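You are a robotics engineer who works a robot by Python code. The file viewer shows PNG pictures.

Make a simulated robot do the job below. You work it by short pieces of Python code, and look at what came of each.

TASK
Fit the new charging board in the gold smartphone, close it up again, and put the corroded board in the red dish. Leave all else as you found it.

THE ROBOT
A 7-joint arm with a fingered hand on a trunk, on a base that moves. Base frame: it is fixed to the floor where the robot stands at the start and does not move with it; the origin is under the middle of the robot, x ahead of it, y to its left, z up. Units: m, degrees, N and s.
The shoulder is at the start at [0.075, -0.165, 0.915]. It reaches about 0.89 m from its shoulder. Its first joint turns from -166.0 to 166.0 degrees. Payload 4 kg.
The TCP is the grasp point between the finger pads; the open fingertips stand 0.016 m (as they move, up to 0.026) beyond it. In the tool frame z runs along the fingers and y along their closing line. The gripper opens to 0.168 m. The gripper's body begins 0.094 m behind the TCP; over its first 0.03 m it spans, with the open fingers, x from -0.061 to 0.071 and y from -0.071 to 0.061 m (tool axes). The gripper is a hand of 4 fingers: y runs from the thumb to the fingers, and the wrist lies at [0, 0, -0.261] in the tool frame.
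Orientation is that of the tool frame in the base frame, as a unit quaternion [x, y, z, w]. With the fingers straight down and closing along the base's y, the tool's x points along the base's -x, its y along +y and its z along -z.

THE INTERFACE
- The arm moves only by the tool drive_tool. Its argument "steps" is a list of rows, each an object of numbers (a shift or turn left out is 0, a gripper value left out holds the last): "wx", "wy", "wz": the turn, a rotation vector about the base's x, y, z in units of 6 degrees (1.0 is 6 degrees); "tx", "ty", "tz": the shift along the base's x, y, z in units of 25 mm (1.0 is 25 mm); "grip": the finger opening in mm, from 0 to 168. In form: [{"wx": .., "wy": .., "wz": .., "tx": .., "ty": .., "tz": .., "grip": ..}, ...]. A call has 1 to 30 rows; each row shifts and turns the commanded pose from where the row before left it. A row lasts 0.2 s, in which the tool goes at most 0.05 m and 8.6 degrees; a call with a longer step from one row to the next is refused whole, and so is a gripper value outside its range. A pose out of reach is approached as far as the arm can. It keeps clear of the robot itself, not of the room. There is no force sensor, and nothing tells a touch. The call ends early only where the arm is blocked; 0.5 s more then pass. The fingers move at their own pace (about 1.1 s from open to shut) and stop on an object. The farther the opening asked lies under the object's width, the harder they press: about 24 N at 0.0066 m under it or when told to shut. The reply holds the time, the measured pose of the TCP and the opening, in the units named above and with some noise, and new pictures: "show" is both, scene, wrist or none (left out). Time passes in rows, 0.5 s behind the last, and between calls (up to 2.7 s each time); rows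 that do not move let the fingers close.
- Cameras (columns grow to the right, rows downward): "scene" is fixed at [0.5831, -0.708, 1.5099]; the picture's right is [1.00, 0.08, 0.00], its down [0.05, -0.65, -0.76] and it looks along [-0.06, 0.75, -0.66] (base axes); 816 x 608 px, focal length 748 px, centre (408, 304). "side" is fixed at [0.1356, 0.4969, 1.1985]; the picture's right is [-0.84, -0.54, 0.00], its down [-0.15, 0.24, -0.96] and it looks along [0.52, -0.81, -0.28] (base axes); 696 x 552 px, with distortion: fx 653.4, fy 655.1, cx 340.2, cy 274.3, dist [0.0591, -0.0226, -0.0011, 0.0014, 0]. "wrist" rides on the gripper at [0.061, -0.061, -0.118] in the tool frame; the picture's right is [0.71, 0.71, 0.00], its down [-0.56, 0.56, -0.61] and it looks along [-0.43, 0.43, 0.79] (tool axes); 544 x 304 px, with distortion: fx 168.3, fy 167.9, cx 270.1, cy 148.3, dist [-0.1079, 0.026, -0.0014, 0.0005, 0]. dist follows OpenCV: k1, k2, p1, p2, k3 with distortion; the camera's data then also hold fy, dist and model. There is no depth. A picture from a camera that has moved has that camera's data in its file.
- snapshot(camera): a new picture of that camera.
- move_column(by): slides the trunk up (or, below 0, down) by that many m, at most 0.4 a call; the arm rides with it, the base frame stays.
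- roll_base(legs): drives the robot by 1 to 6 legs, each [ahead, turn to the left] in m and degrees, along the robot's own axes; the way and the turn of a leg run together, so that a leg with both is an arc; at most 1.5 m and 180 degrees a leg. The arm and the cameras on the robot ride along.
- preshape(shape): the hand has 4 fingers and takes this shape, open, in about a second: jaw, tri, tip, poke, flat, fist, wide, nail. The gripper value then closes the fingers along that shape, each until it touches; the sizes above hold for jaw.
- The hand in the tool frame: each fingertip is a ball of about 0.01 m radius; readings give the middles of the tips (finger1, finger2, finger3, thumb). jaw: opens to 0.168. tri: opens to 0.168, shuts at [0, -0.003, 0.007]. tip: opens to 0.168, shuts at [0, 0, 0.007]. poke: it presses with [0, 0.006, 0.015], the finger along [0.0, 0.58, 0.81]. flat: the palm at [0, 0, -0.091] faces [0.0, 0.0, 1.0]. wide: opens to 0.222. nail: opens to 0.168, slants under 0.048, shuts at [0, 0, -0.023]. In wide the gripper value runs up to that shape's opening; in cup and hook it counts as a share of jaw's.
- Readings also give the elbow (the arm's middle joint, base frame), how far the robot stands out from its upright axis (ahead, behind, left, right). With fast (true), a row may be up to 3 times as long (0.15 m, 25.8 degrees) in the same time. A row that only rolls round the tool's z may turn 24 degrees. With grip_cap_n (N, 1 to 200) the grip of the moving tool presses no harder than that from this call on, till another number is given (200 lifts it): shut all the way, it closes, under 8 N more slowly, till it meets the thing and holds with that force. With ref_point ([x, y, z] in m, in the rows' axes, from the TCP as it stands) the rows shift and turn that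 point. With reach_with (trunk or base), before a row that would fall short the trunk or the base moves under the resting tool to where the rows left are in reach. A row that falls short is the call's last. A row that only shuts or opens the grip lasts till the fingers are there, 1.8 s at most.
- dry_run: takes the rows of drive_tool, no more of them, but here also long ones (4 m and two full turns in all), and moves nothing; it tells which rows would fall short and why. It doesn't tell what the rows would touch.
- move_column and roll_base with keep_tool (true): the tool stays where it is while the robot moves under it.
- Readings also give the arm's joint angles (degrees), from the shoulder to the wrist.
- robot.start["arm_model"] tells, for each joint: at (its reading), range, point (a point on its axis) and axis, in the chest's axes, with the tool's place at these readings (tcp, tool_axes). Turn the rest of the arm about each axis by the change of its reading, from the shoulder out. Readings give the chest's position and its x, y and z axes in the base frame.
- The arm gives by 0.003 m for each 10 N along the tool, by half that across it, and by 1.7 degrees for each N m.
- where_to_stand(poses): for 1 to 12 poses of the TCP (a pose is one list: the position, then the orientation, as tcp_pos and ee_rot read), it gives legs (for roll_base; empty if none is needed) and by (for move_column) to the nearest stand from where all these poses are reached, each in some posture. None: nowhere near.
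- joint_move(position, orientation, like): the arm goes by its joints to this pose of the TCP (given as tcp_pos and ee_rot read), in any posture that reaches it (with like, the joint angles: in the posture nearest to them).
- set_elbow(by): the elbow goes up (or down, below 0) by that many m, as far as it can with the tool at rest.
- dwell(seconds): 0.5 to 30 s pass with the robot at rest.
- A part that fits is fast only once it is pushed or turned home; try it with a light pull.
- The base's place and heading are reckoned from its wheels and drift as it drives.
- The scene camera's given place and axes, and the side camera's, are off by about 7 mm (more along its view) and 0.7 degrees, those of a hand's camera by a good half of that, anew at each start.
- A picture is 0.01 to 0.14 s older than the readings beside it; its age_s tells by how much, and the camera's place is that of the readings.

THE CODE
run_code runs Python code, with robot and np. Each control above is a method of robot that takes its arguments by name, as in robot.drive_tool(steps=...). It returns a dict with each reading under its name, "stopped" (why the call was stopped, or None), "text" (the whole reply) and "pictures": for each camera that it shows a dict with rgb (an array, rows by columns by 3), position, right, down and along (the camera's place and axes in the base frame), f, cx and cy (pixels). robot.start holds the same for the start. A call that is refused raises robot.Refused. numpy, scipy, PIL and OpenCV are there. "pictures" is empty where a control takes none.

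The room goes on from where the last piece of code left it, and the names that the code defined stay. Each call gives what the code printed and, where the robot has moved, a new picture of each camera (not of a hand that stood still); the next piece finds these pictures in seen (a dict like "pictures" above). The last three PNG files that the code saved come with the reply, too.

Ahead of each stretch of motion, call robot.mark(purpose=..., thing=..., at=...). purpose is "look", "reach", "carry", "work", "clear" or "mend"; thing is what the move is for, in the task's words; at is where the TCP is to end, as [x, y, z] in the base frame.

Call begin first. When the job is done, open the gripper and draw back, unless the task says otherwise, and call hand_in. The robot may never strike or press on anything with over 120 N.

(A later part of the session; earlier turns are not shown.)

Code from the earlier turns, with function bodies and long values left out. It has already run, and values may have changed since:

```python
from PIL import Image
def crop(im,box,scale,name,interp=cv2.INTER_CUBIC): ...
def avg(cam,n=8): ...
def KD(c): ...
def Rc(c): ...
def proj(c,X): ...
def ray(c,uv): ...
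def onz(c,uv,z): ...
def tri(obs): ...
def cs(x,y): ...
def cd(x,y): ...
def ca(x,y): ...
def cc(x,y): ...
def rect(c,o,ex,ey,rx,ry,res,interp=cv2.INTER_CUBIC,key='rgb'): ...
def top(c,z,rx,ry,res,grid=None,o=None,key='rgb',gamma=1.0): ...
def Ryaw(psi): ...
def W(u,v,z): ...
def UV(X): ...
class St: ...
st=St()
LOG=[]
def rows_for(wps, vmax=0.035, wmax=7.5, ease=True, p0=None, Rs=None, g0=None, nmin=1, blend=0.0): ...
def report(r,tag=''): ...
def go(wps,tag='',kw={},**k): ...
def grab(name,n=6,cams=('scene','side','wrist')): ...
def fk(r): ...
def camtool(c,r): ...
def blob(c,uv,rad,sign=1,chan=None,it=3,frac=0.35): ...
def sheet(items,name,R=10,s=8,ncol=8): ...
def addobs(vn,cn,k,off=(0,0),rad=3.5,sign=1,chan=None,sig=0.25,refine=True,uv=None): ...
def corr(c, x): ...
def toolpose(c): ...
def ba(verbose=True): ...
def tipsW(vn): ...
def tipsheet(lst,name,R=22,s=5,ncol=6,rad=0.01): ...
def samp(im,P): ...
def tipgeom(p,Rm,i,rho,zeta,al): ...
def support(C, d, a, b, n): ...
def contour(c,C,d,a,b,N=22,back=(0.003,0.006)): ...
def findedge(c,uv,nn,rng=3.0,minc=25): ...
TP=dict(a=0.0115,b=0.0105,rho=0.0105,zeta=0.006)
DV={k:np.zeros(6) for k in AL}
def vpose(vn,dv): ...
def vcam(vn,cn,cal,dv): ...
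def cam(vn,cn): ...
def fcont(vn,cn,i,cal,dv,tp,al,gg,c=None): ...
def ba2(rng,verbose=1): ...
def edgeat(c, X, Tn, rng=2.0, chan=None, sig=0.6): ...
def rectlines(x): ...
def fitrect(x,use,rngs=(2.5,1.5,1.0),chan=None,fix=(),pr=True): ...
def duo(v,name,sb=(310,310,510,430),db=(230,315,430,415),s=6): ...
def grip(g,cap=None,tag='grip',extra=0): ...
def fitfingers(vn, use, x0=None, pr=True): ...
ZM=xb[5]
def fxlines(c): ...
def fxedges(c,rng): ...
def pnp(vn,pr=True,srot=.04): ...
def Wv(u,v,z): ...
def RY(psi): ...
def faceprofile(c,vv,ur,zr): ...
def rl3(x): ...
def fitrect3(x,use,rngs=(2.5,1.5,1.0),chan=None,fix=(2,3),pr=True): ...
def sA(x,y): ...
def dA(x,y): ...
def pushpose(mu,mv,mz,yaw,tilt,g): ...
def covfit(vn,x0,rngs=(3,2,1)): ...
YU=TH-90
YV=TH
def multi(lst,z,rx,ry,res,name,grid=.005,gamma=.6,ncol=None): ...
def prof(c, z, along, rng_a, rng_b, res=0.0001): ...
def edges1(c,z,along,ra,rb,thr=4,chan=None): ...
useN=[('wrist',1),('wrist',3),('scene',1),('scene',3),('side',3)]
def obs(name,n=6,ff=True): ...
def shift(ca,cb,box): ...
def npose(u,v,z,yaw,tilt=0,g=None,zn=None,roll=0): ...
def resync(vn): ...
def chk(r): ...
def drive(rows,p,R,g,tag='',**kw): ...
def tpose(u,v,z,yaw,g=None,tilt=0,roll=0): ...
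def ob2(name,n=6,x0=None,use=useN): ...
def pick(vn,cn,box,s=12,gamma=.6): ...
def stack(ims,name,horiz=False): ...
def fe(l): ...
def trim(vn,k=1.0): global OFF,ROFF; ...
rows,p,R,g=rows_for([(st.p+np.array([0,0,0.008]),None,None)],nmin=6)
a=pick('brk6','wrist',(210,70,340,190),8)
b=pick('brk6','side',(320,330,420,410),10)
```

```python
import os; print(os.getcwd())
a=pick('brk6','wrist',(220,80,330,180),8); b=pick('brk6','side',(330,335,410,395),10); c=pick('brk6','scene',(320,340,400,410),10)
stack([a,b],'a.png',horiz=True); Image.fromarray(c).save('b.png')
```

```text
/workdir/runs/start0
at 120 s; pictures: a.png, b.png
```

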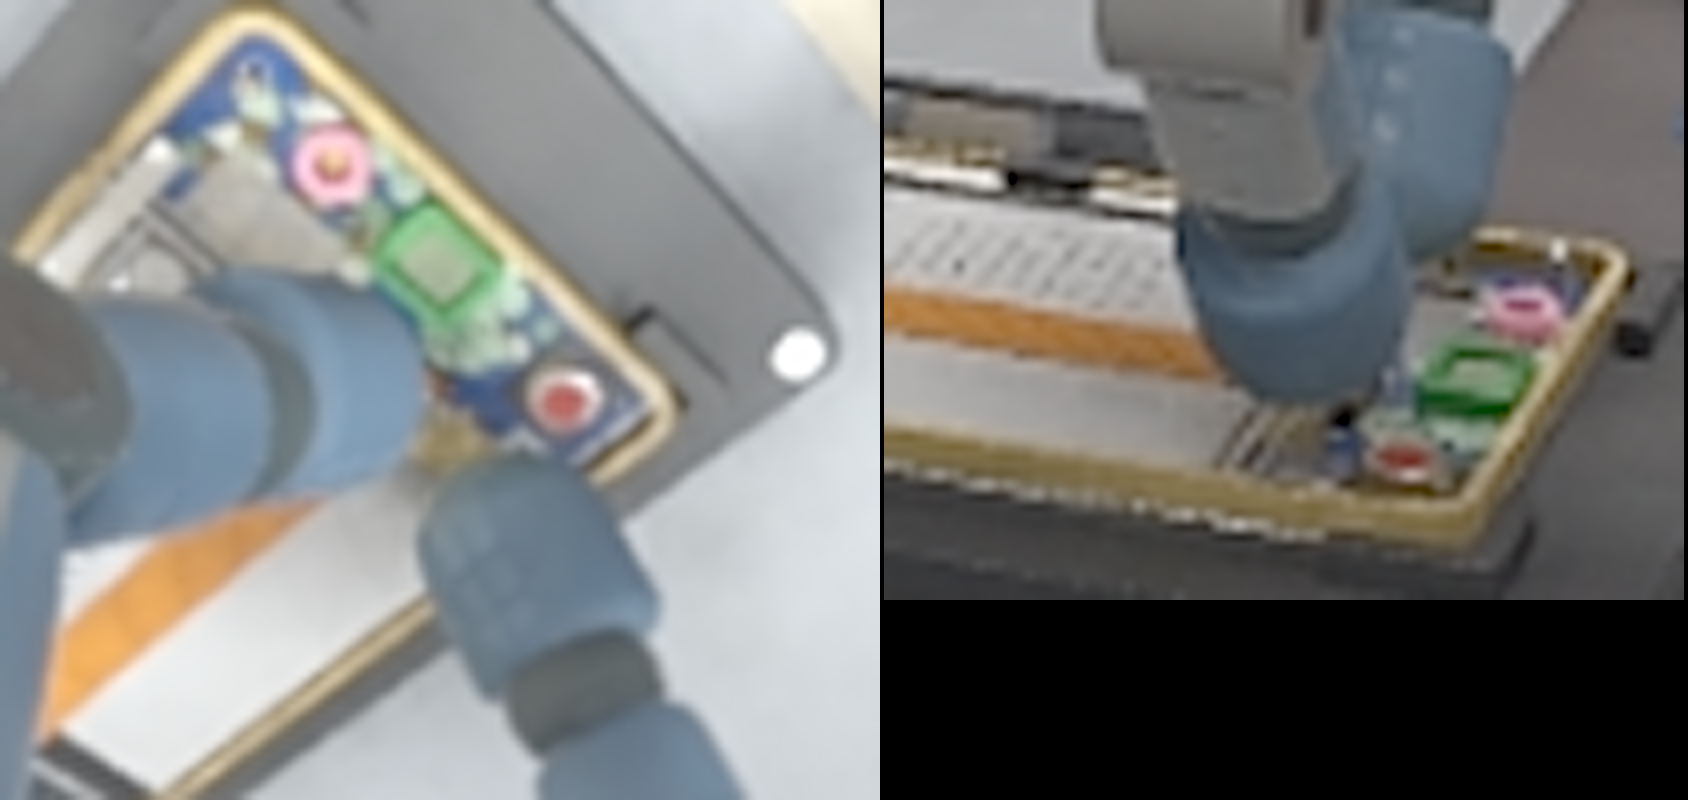

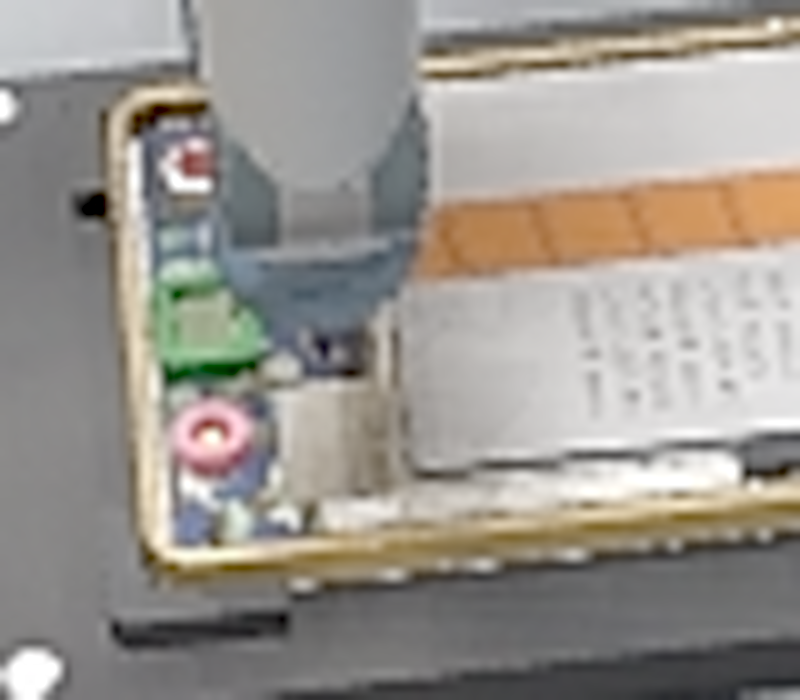

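```python
BRKSET=(0.020,0.095)
tg=tpose(*BRKSET,ZM+0.006,YV)
robot.mark(purpose='carry',thing='silver bracket',at=list(tpose(*BRKSET,ZM+0.0003,YV)[0]))
go([tpose(-0.054,0.012,0.894,YV),tpose(0.005,0.078,0.892,YV),tpose(0.019,0.094,0.878,YV),tg],'carry',kw=dict(grip_cap_n=6),vmax=0.018)
v=ob2('brk7',6)
a=pick('brk7','wrist',(220,80,330,180),8); 
q=proj(cam('brk7','side'),W(*BRKSET,0.87)); print(q)
q2=proj(cam('brk7','scene'),W(*BRKSET,0.87)); print(q2)
```

```text
carry t 122.5 stop None uvz [ 20.9  95.8 886.9] err [ 0.94  0.09 -0.8 ] rot [-0.08  0.19 -0.1 ] open 0.008
   tips [[96.8, -0.4, 5.3], [0.3, 15.2, 6.7], [-108.6, -0.3, 0.7], [-0.9, -11.5, 6.2]]
   j [4.4, -6.4, -0.4, 119.8, 0.4, 60.9, -101.1]
brk7 n [('+u', 22), ('+v', 12), ('-v', 9)] rms 0.16 dv [-0.    0.    0.01] [ 0.2 -1.7  0.1] sd [0.25 0.07 0.2 ] 
    TCP [ 20.31  94.9  886.62] -cmd [ 0.38 -0.86 -1.08] rot [ 0.02  0.12 -0.06]
brk7 1 rho 18.3 zeta 8.9 tilt -33.8 n 34 rms 0.20 read [ 0.3 15.2  6.7] C [ 20.3 113.2 877.7]
brk7 3 rho 13.9 zeta 7.4 tilt -38.5 n 57 rms 0.27 read [ -0.9 -11.5   6.2] C [ 20.3  80.9 879.3]
[281.4823 403.1203]
[406.6508 314.3486]
at 123 s; pictures: scene, wrist, side
```

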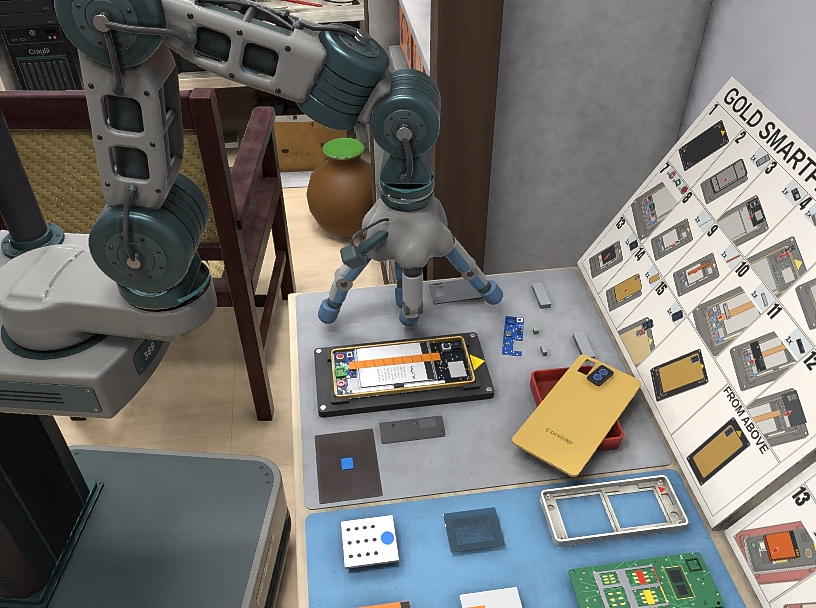

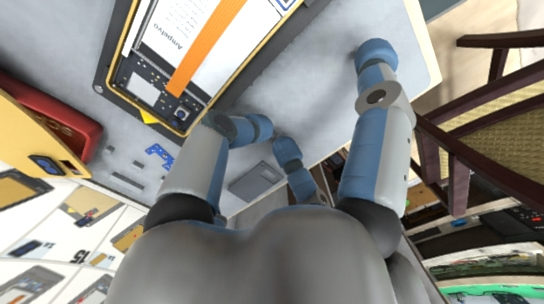

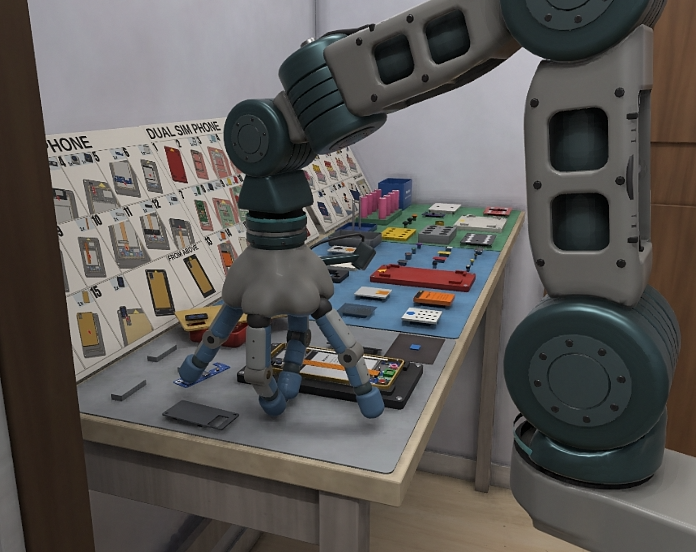

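```python
a=pick('brk7','wrist',(235,100,315,170),10); b=pick('brk7','side',(250,370,320,430),12); c=pick('brk7','scene',(380,285,440,340),12)
stack([a,b],'a.png',horiz=True); 
multi([('brk7','scene')],0.879,(-0.085,0.085),(-0.042,0.042),0.0001,'b.png')
Image.fromarray(c).save('c.png')
```

```text
at 123 s; pictures: a.png, b.png, c.png
```

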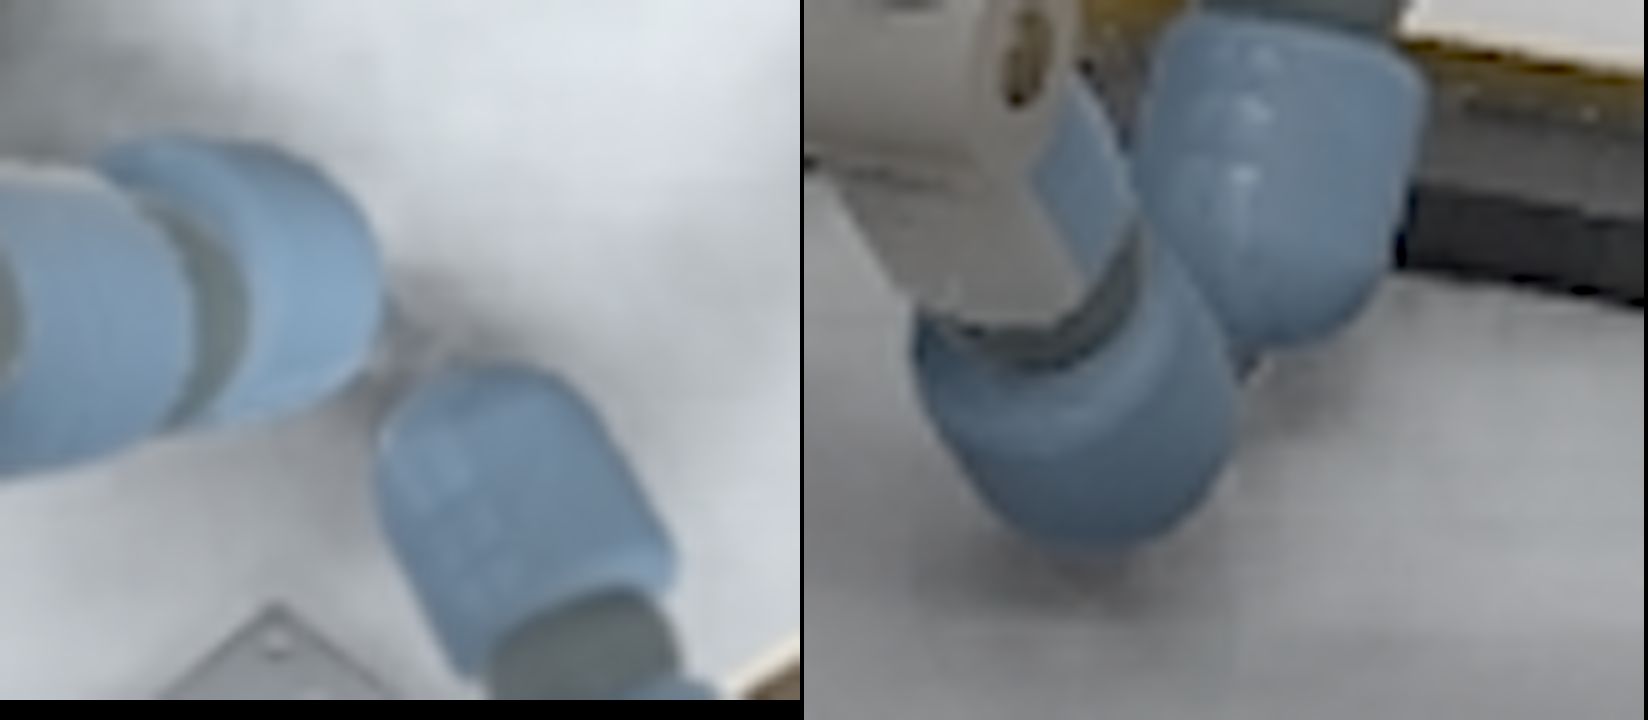

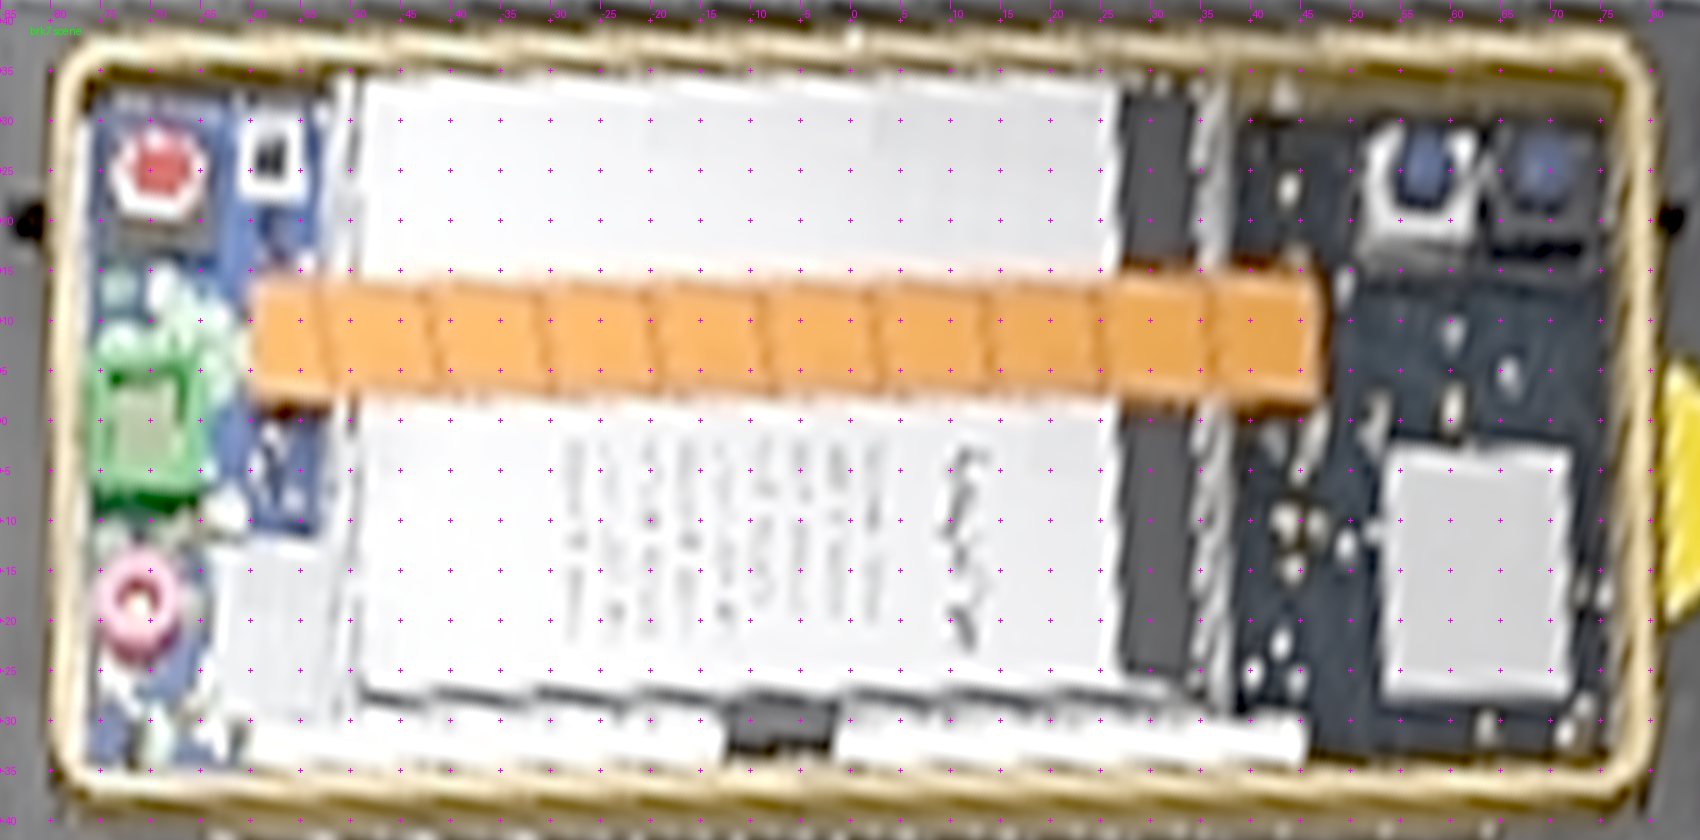

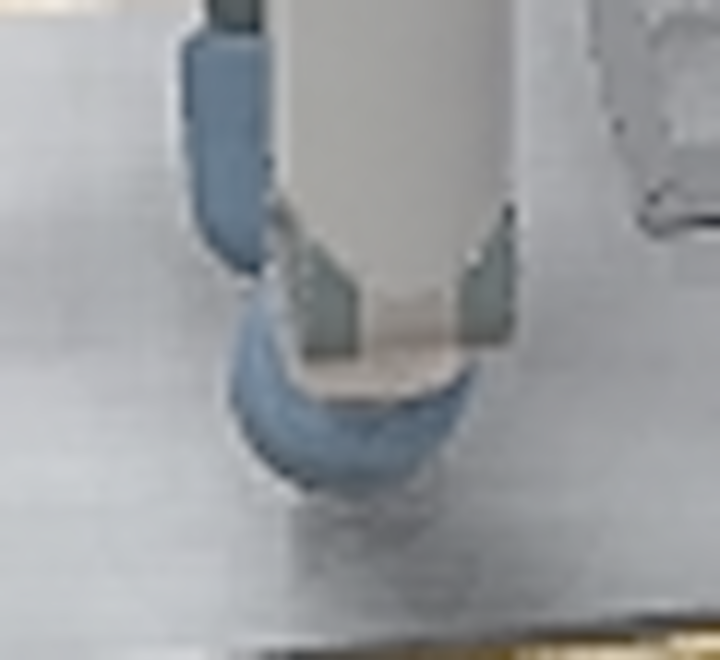

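```python
go([tpose(*BRKSET,ZM+0.0003,YV)],'set',nmin=3)
robot.mark(purpose='clear',thing='silver bracket',at=list(tpose(0.012,0.080,0.905,YV)[0]))
grip(21,extra=1)
go([tpose(*BRKSET,ZM+0.012,YV),tpose(0.012,0.075,0.905,YV)],'up',vmax=0.02)
v=ob2('brk8',6,x0=0)
multi([('brk8','wrist'),('brk8','scene'),('brk8','side')],ZM+0.0008,(0.0,0.04),(0.07,0.12),0.0001,'a.png')
for l in LOG:
    r=l[4]
    if r.get('shape')=='nail': print(l[0],r['t'],'g',round(l[3],1),'open',r['opening'],'z',round(r['tcp_pos'][2]*1000,1),np.round(np.array(r['fingertips'])*1000,1).tolist())
```

```text
set t 123.4 stop None uvz [ 21.2  96.1 880.7] err [ 1.3   0.31 -1.3 ] rot [-0.07  0.08 -0.1 ] open 0.008
   tips [[96.8, -0.4, 5.3], [0.3, 15.2, 6.7], [-108.6, -0.3, 0.7], [-0.9, -11.5, 6.2]]
   j [4.5, -6.4, 0.0, 120.5, 0.3, 59.7, -101.1]
grip t 124.4 stop None uvz [ 21.2  96.1 880.8] err [ 1.3   0.31 -1.2 ] rot [-0.07  0.08 -0.1 ] open 0.0207
   tips [[122.8, 0.0, -12.3], [-0.2, 20.2, 7.1], [-122.6, -0.6, -11.2], [0.0, -19.9, 6.9]]
   j [4.5, -6.4, 0.0, 120.5, 0.3, 59.7, -101.1]
up t 125.8 stop None uvz [ 12.5  74.8 923.7] err [ 0.57 -0.99 -1.03] rot [ 0.06 -0.03 -0.1 ] open 0.0208
   tips [[123.8, 0.4, -13.0], [-0.2, 20.2, 7.1], [-124.4, 0.0, -13.3], [0.0, -19.9, 6.9]]
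   j [7.0, -6.1, -3.6, 115.5, 0.4, 68.2, -104.0]
brk8 n [('+u', 11), ('+v', 15), ('-v', 14)] rms 0.09 dv [-0.   -0.    0.01] [ 0.2 -0.7 -0.3] sd [0.29 0.09 0.24] 
    TCP [ 12.14  73.83 924.35] -cmd [ 0.21 -1.93 -0.39] rot [ 0.1  -0.02 -0.11]
nail 42.6 g 168 open 0.1674 z 945.8 [[119.9, 0.5, -9.2], [0.0, 92.8, 6.2], [-121.1, -0.5, -10.3], [0.1, -93.4, 7.0]]
narrow 44.5 g 34 open 0.0637 z 924.8 [[123.9, -0.8, -12.2], [0.1, 42.1, 0.2], [-123.2, -0.4, -12.2], [0.4, -39.5, -7.4]]
grip 45.3 g 34 open 0.0344 z 925.0 [[123.9, -0.8, -12.2], [-0.4, 25.7, -24.8], [-123.2, -0.4, -12.2], [0.2, -25.5, -23.8]]
to tab 47.2 g 25 open 0.0247 z 877.3 [[123.5, -0.3, -12.9], [0.1, 22.0, -23.5], [-124.5, 0.3, -13.3], [-0.3, -22.3, -22.6]]
z873.5 47.8 g 25 open 0.0247 z 872.8 [[123.5, -0.3, -12.9], [0.1, 22.0, -23.5], [-124.5, 0.3, -13.3], [-0.3, -22.3, -22.6]]
z871.5 48.2 g 25 open 0.0247 z 871.3 [[123.5, -0.3, -12.9], [0.1, 22.0, -23.5], [-124.5, 0.3, -13.3], [-0.3, -22.3, -22.6]]
z869.5 48.7 g 25 open 0.0247 z 869.8 [[123.5, -0.3, -12.9], [0.1, 22.0, -23.5], [-124.5, 0.3, -13.3], [-0.3, -22.3, -22.6]]
z867.5 49.2 g 25 open 0.0247 z 868.5 [[123.5, -0.3, -12.9], [0.1, 22.0, -23.5], [-124.5, 0.3, -13.3], [-0.3, -22.3, -22.6]]
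z865.5 50.0 g 25 open 0.0247 z 866.9 [[123.5, -0.3, -12.9], [0.1, 22.0, -23.5], [-124.5, 0.3, -13.3], [-0.3, -22.3, -22.6]]
ease 50.4 g 25 open 0.0257 z 866.7 [[123.5, -0.3, -12.9], [0.1, 22.0, -23.5], [-124.5, 0.3, -13.3], [-0.7, -22.0, -24.0]]
grip 51.3 g 0 open 0.0049 z 867.1 [[123.5, -0.3, -12.9], [-0.1, 13.1, -22.8], [-124.5, 0.3, -13.3], [0.3, -10.5, -22.1]]
lift 52.2 g 0 open 0.0059 z 874.2 [[110.9, 0.4, -2.9], [0.1, 13.0, -24.1], [-111.8, 0.2, -3.1], [0.1, -11.4, -24.0]]
lift 53.8 g 0 open 0.0059 z 899.6 [[103.3, 0.1, 2.6], [0.1, 13.0, -24.1], [-106.3, -0.2, 1.0], [0.1, -11.4, -24.0]]
carry 57.1 g 0 open 0.0057 z 880.5 [[97.7, 0.1, 5.3], [0.1, 13.0, -24.1], [-97.8, 0.2, 4.5], [0.4, -11.4, -22.9]]
lower 58.0 g 0 open 0.0056 z 873.0 [[97.7, 0.1, 5.3], [0.1, 13.0, -24.1], [-98.5, -0.1, 3.3], [0.4, -11.4, -22.9]]
lean 59.2 g 0 open 0.0056 z 868.9 [[97.7, 0.1, 5.3], [0.1, 13.0, -24.1], [-98.5, -0.1, 3.3], [0.4, -11.4, -22.9]]
grip 59.9 g 3.3 open 0.0056 z 868.9 [[97.7, 0.1, 5.3], [0.1, 13.0, -24.1], [-98.5, -0.1, 3.3], [0.4, -11.4, -22.9]]
elbow 60.4 g 3.3 open 0.0056 z 868.9 [[97.7, 0.1, 5.3], [0.1, 13.0, -24.1], [-98.5, -0.1, 3.3], [0.4, -11.4, -22.9]]
up 62.0 g 3.3 open 0.0056 z 952.2 [[97.7, 0.1, 5.3], [0.1, 13.0, -24.1], [-98.5, -0.1, 3.3], [0.4, -11.4, -22.9]]
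joint 65.4 g 3.3 open 0.0053 z 949.9 [[97.7, 0.1, 5.3], [0.1, 13.0, -24.1], [-99.0, -1.3, 4.6], [-0.2, -10.2, -23.3]]
down 67.1 g 3.3 open 0.0039 z 862.5 [[102.7, 0.3, 2.0], [-0.2, 11.7, -24.3], [-103.2, 0.2, 1.4], [-0.1, -10.4, -23.8]]
set 68.2 g 3.3 open 0.0049 z 853.9 [[117.5, -0.3, -8.1], [0.6, 12.5, -24.5], [-117.2, 0.0, -7.1], [-0.1, -10.4, -23.8]]
grip 69.3 g 22 open 0.0222 z 852.4 [[124.0, -0.2, -13.1], [0.7, 21.7, -23.3], [-124.2, 0.5, -11.3], [0.2, -21.4, -22.9]]
up 71.4 g 22 open 0.022 z 934.5 [[124.0, -0.2, -13.1], [0.7, 21.7, -23.3], [-124.2, 0.5, -11.3], [0.2, -21.4, -22.9]]
at 126 s; pictures: scene, wrist, side, a.png
```

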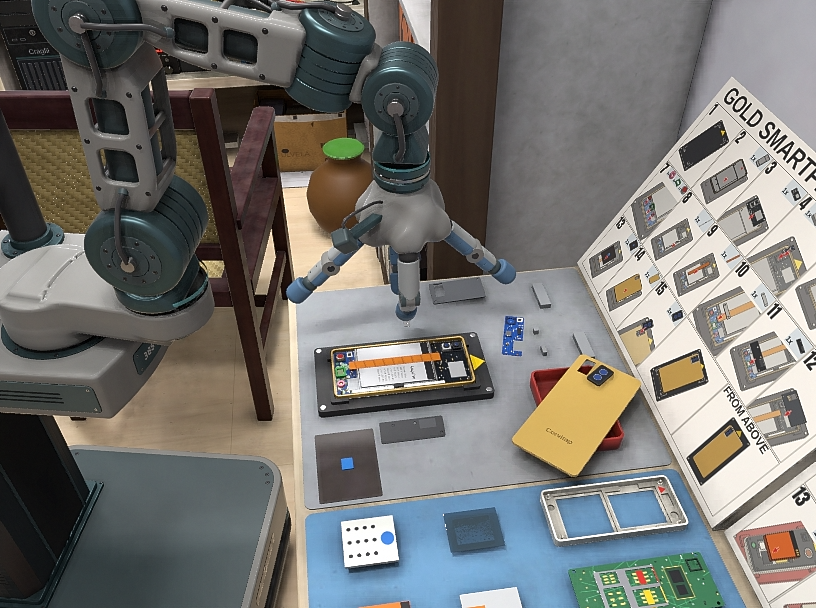

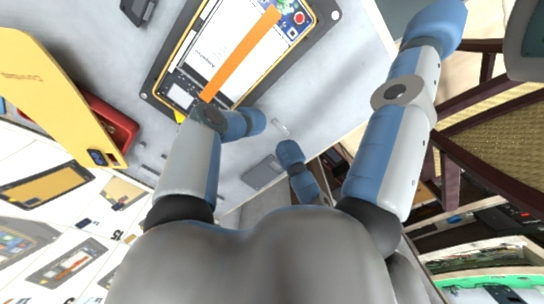

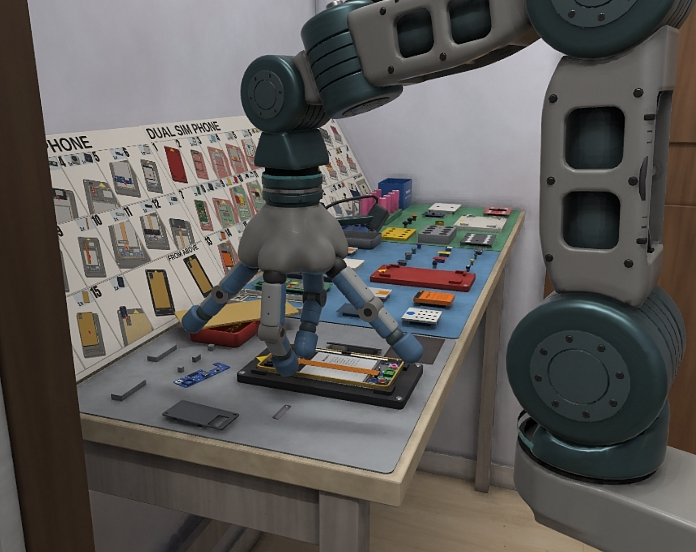

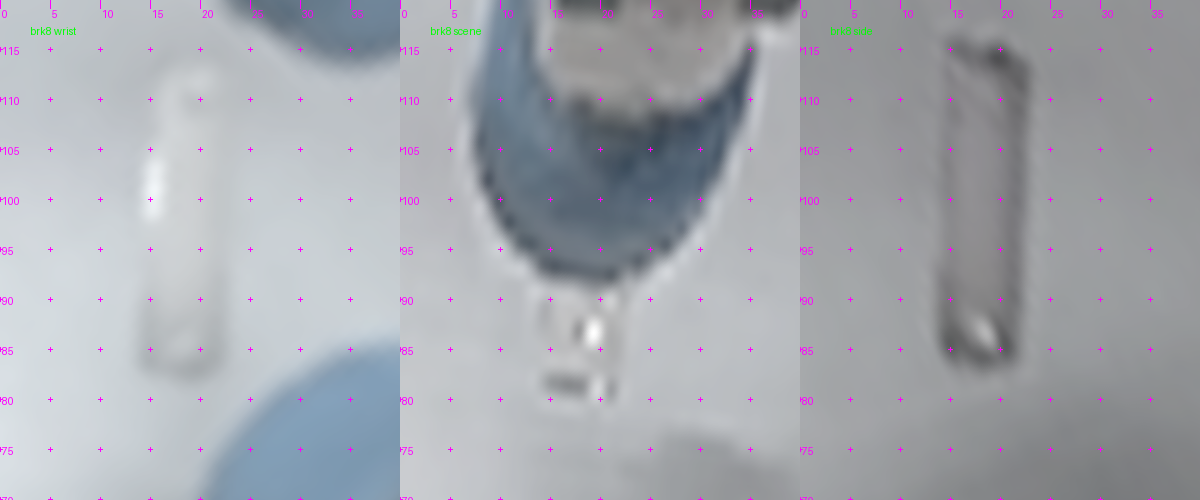

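```python
v=grab('brk8b',14); DV['brk8b']=DV['brk8']
multi([('brk8b','wrist'),('brk7','wrist'),('brk8b','scene')],0.8795,(-0.082,0.06),(-0.04,0.03),0.0001,'a.png',ncol=1,gamma=1.0)
c=cam('brk8b','scene')
Image.fromarray(pick('brk8b','scene',(640,180,740,320),10,gamma=1)).save('b.png')
Image.fromarray(pick('brk8b','side',(250,335,410,400),10,gamma=.7)).save('c.png')
```

```text
at 126 s; pictures: b.png, c.png
```

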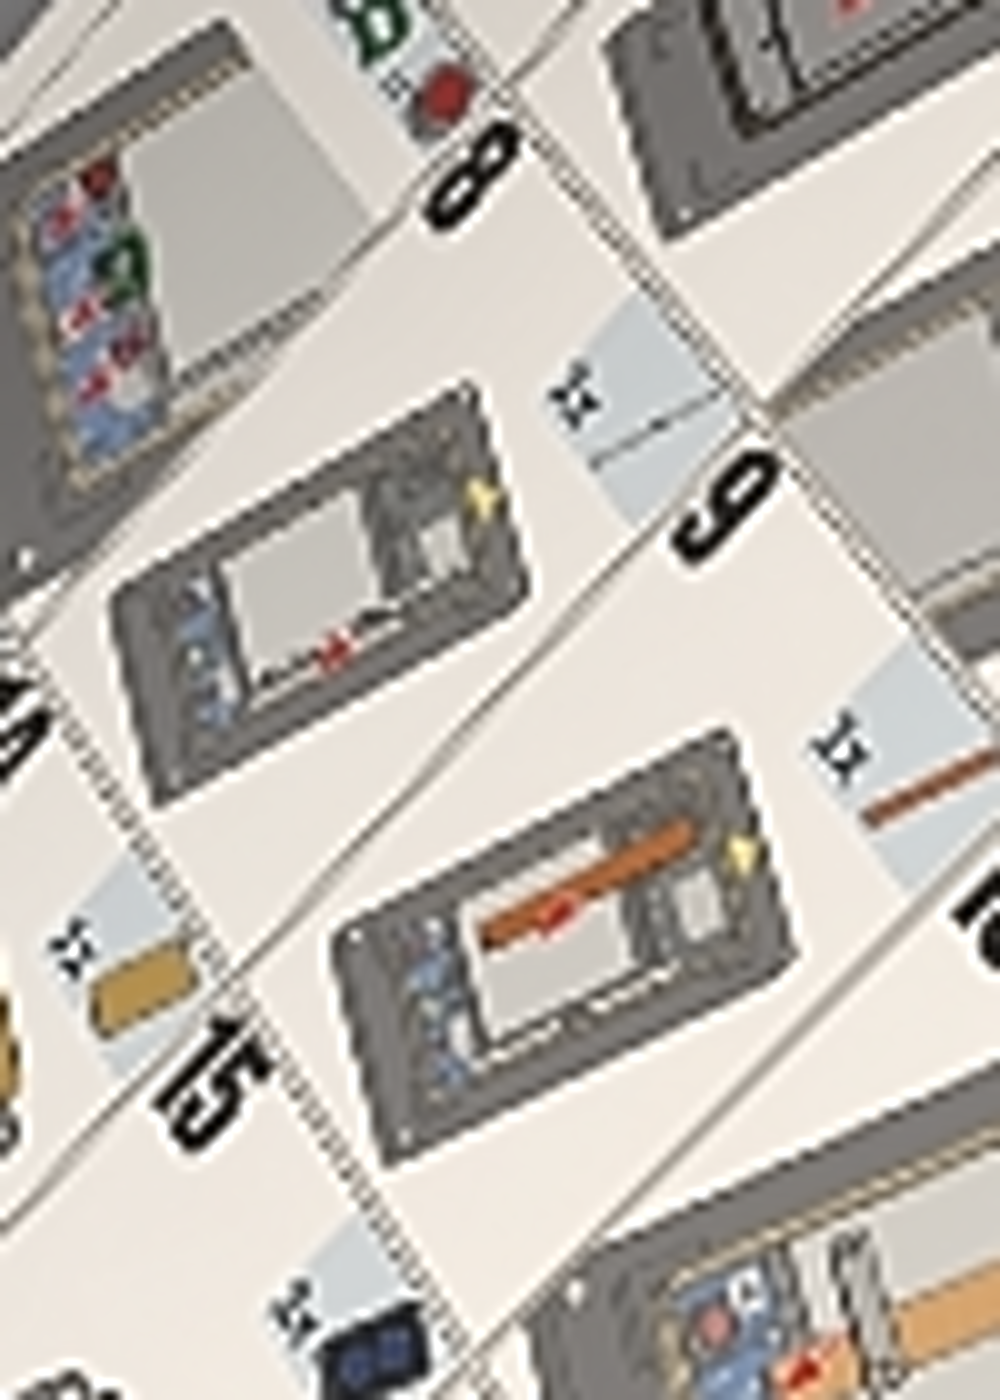

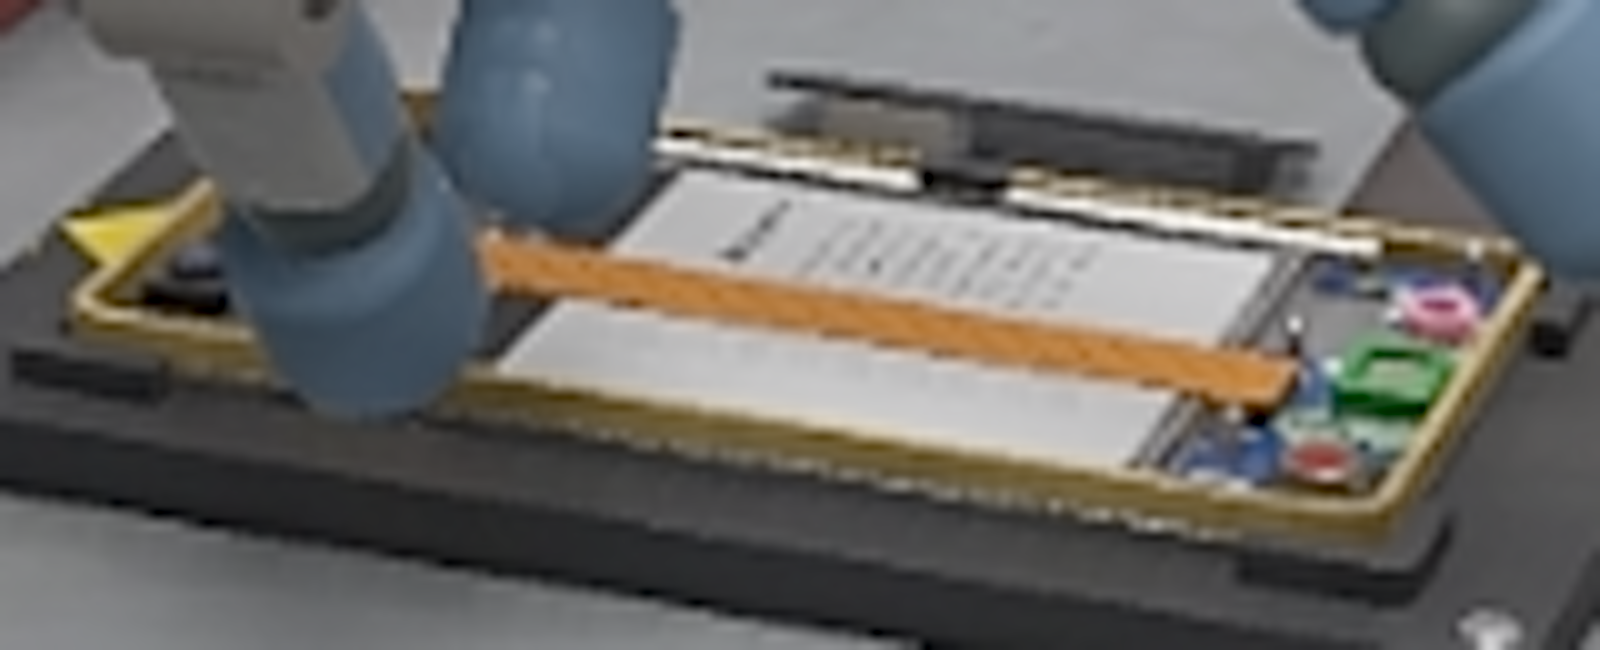

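View /workdir/runs/start0/a.png

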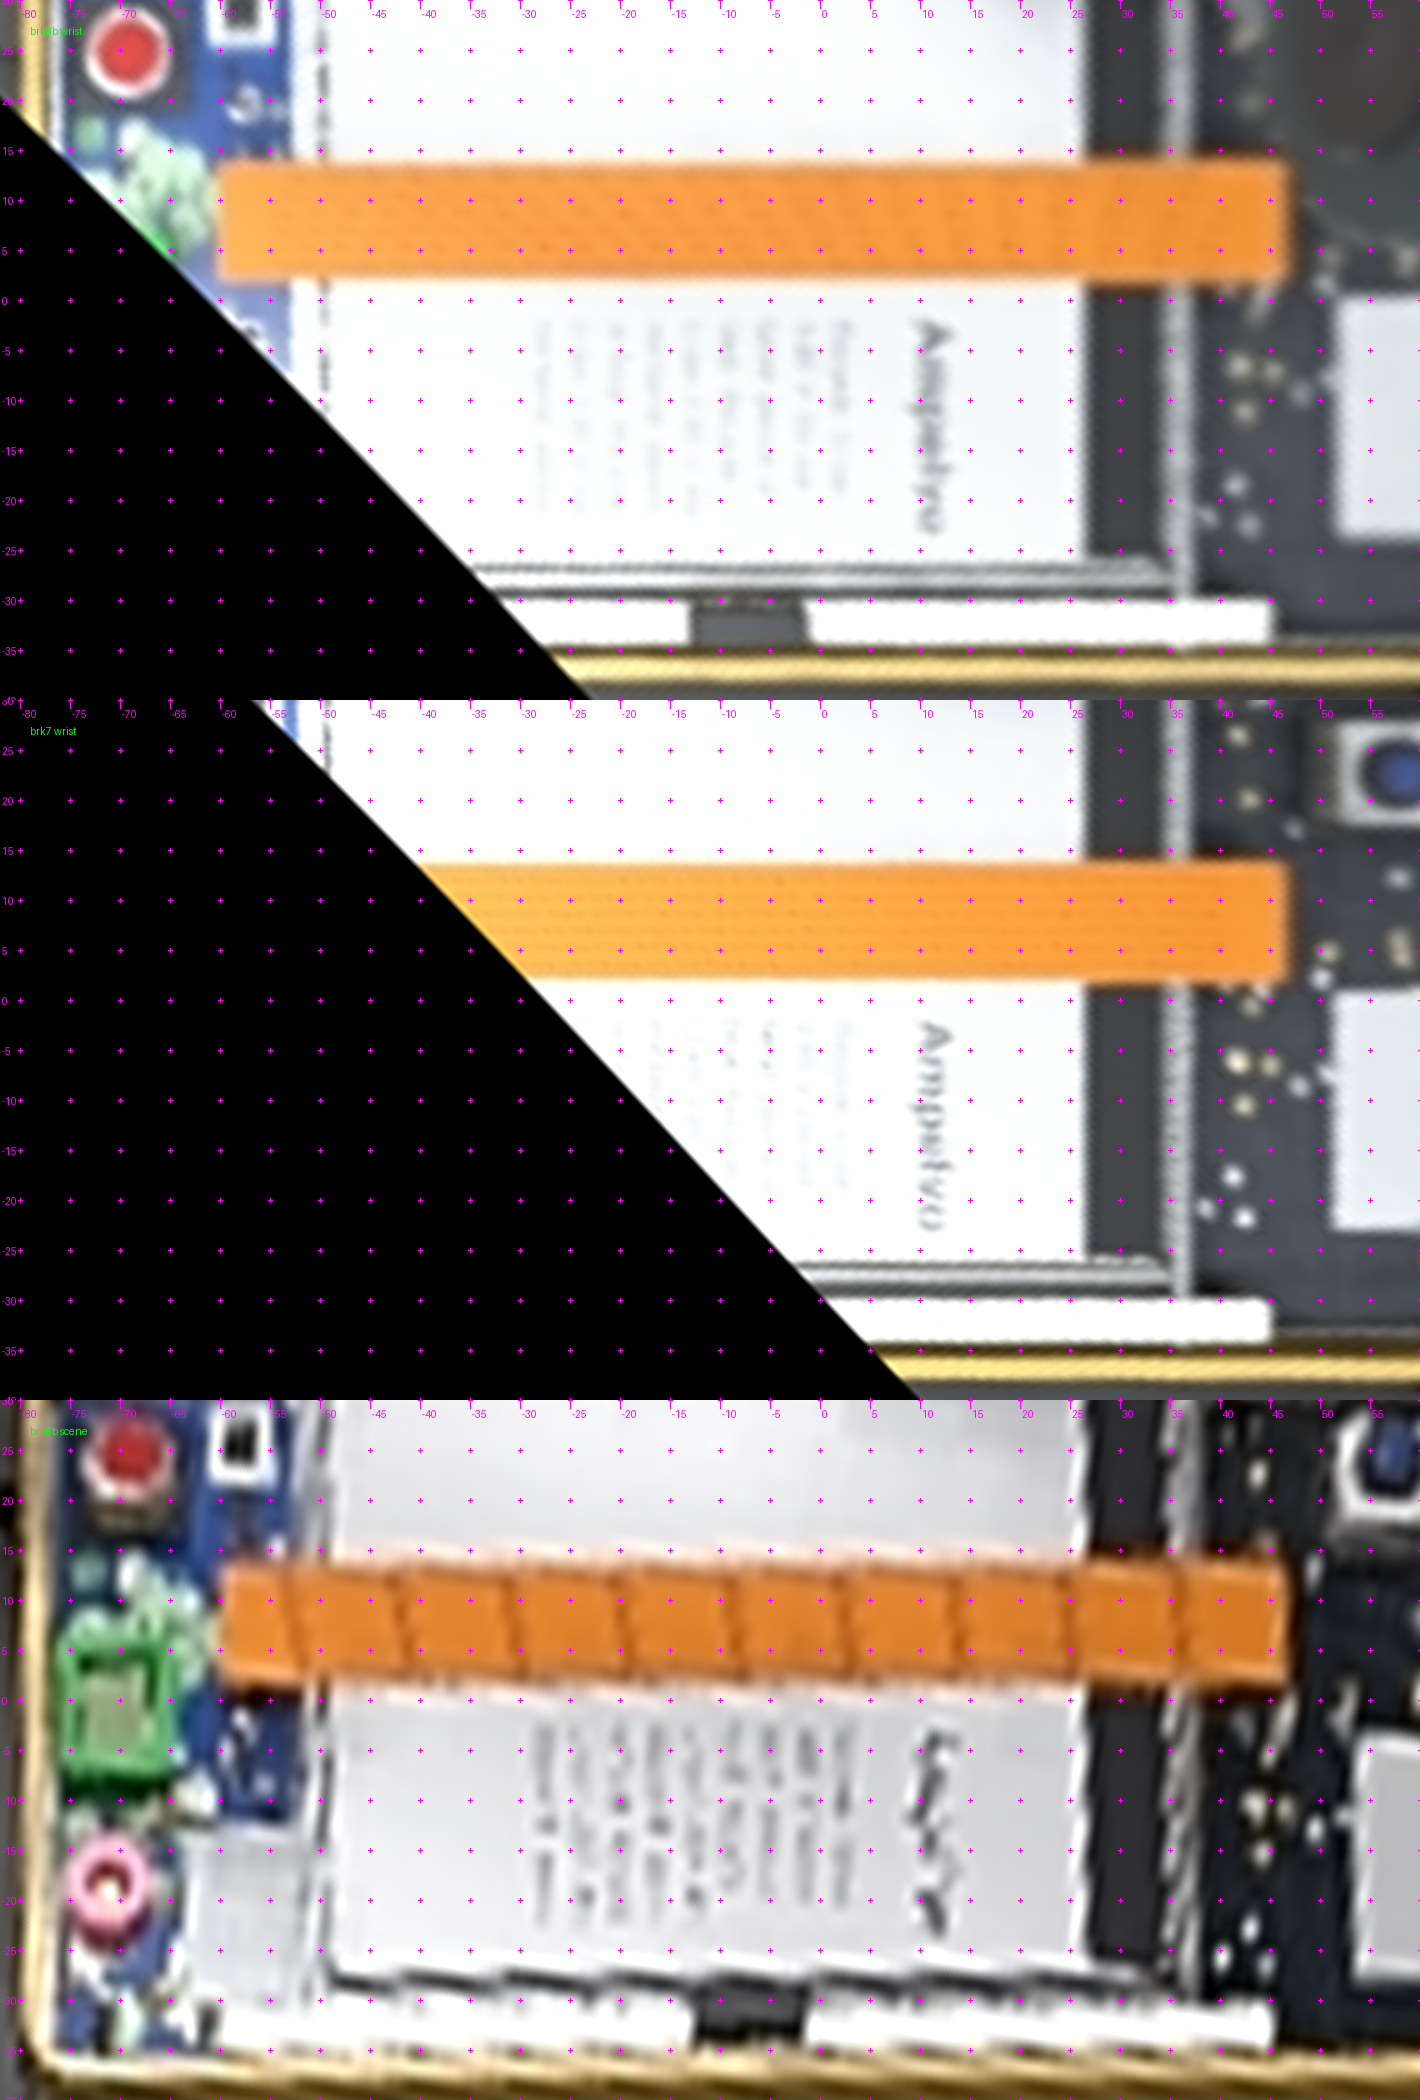

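```python
FLX=(-0.0068,0.0083)
def tpose2(u,v,z,yaw,g=None,zn=0.0176,tilt=0,roll=0): return npose(u,v,z,yaw,tilt,g,zn,roll)
robot.mark(purpose='reach',thing='orange flex ribbon',at=list(tpose2(*FLX,0.8785,YU)[0]))
go([tpose2(-0.005,0.014,0.900,YU,86),tpose2(*FLX,0.885,YU,86)],'toflex',kw=dict(grip_cap_n=12))
v=grab('flx0',8); pnp('flx0')
t=np.array(v['r']['fingertips'])
ff=fitfingers('flx0',useN,x0=[(t[1,1]-t[3,1])/2+0.0025,0.007,np.radians(-15)])
print(useN, TP)
```

```text
toflex t 129.2 stop None uvz [ -5.   10.3 902.5] err [ 1.91  1.28 -1.23] rot [ 0.02 -0.14  0.07] open 0.0852
   tips [[123.8, 0.4, -13.0], [-0.3, 52.2, 6.6], [-124.4, 0.0, -13.3], [-0.4, -52.4, 6.9]]
   j [1.6, 15.0, -0.6, 116.7, 0.4, 63.7, -30.0]
flx0 n [('+u', 15), ('-u', 21), ('+v', 25), ('-v', 23)] rms 0.15 dv [0.01 0.   0.01] [-1.3 -0.4 -1.4] sd [0.08 0.09 0.14] 
    TCP [ -5.73   9.08 902.1 ] -cmd [ 1.14  0.03 -1.63] rot [-0.02 -0.2   0.18]
flx0 1 rho 55.2 zeta 7.1 tilt -29.0 n 45 rms 0.40 read [-0.3 52.2  6.6] C [ 49.5   9.3 895.1]
flx0 3 rho 55.0 zeta 6.9 tilt -20.5 n 65 rms 0.29 read [ -0.4 -52.4   6.9] C [-60.7   8.8 895.2]
[('wrist', 1), ('wrist', 3), ('scene', 1), ('scene', 3), ('side', 3)] {'a': np.float64(0.012121720244287879), 'b': np.float64(0.010811138505417471), 'rho': np.float64(0.011637551923037724), 'zeta': np.float64(0.005738798757225424)}
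at 129 s; pictures: scene, wrist, side
```

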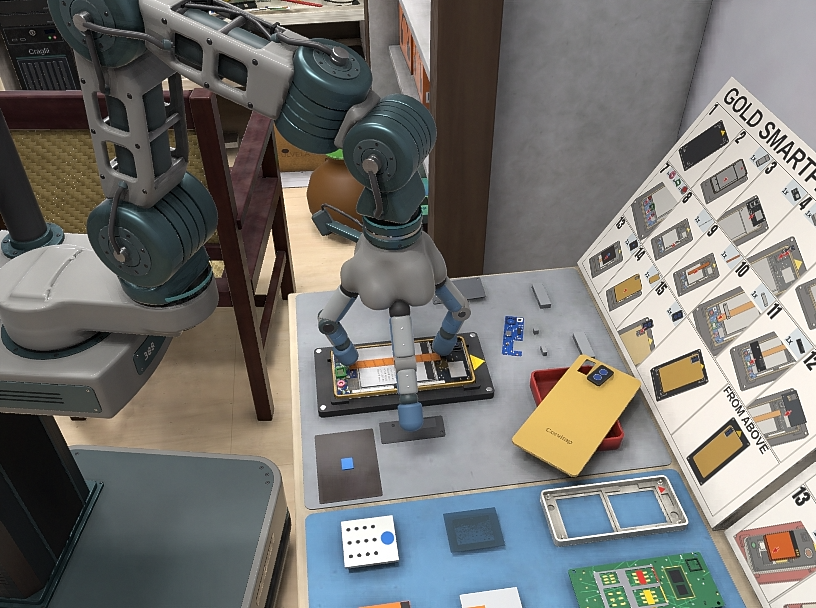

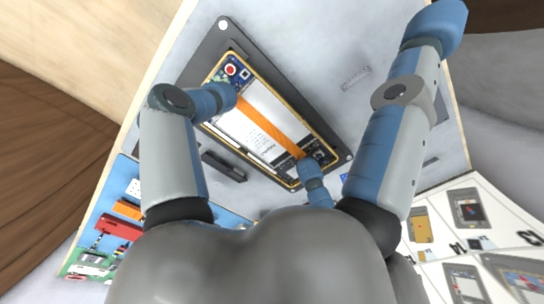

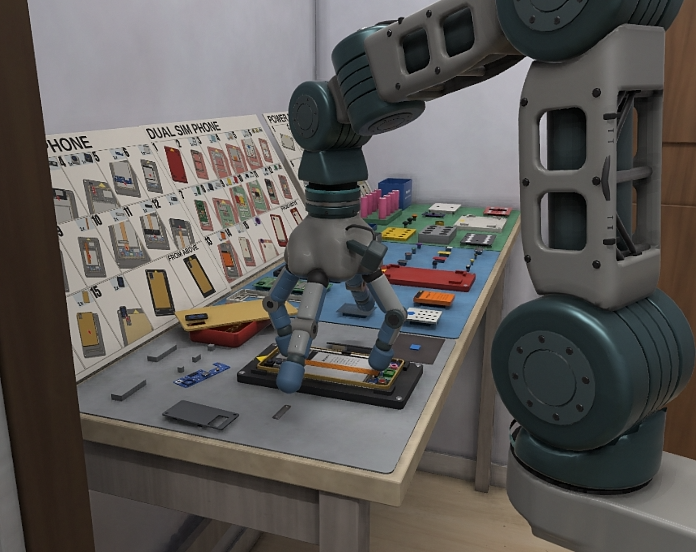

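```python
multi([('in0','wrist'),('brk6','wrist'),('flx0','wrist'),('brk8b','scene'),('brk8b','side')],0.8795,(-0.082,-0.048),(-0.038,0.038),0.00009,'d.png',gamma=.8)
Image.fromarray(pick('flx0','scene',(310,300,490,410),9,gamma=.7)).save('e.png')
```

```text
at 129 s; pictures: d.png, e.png
```

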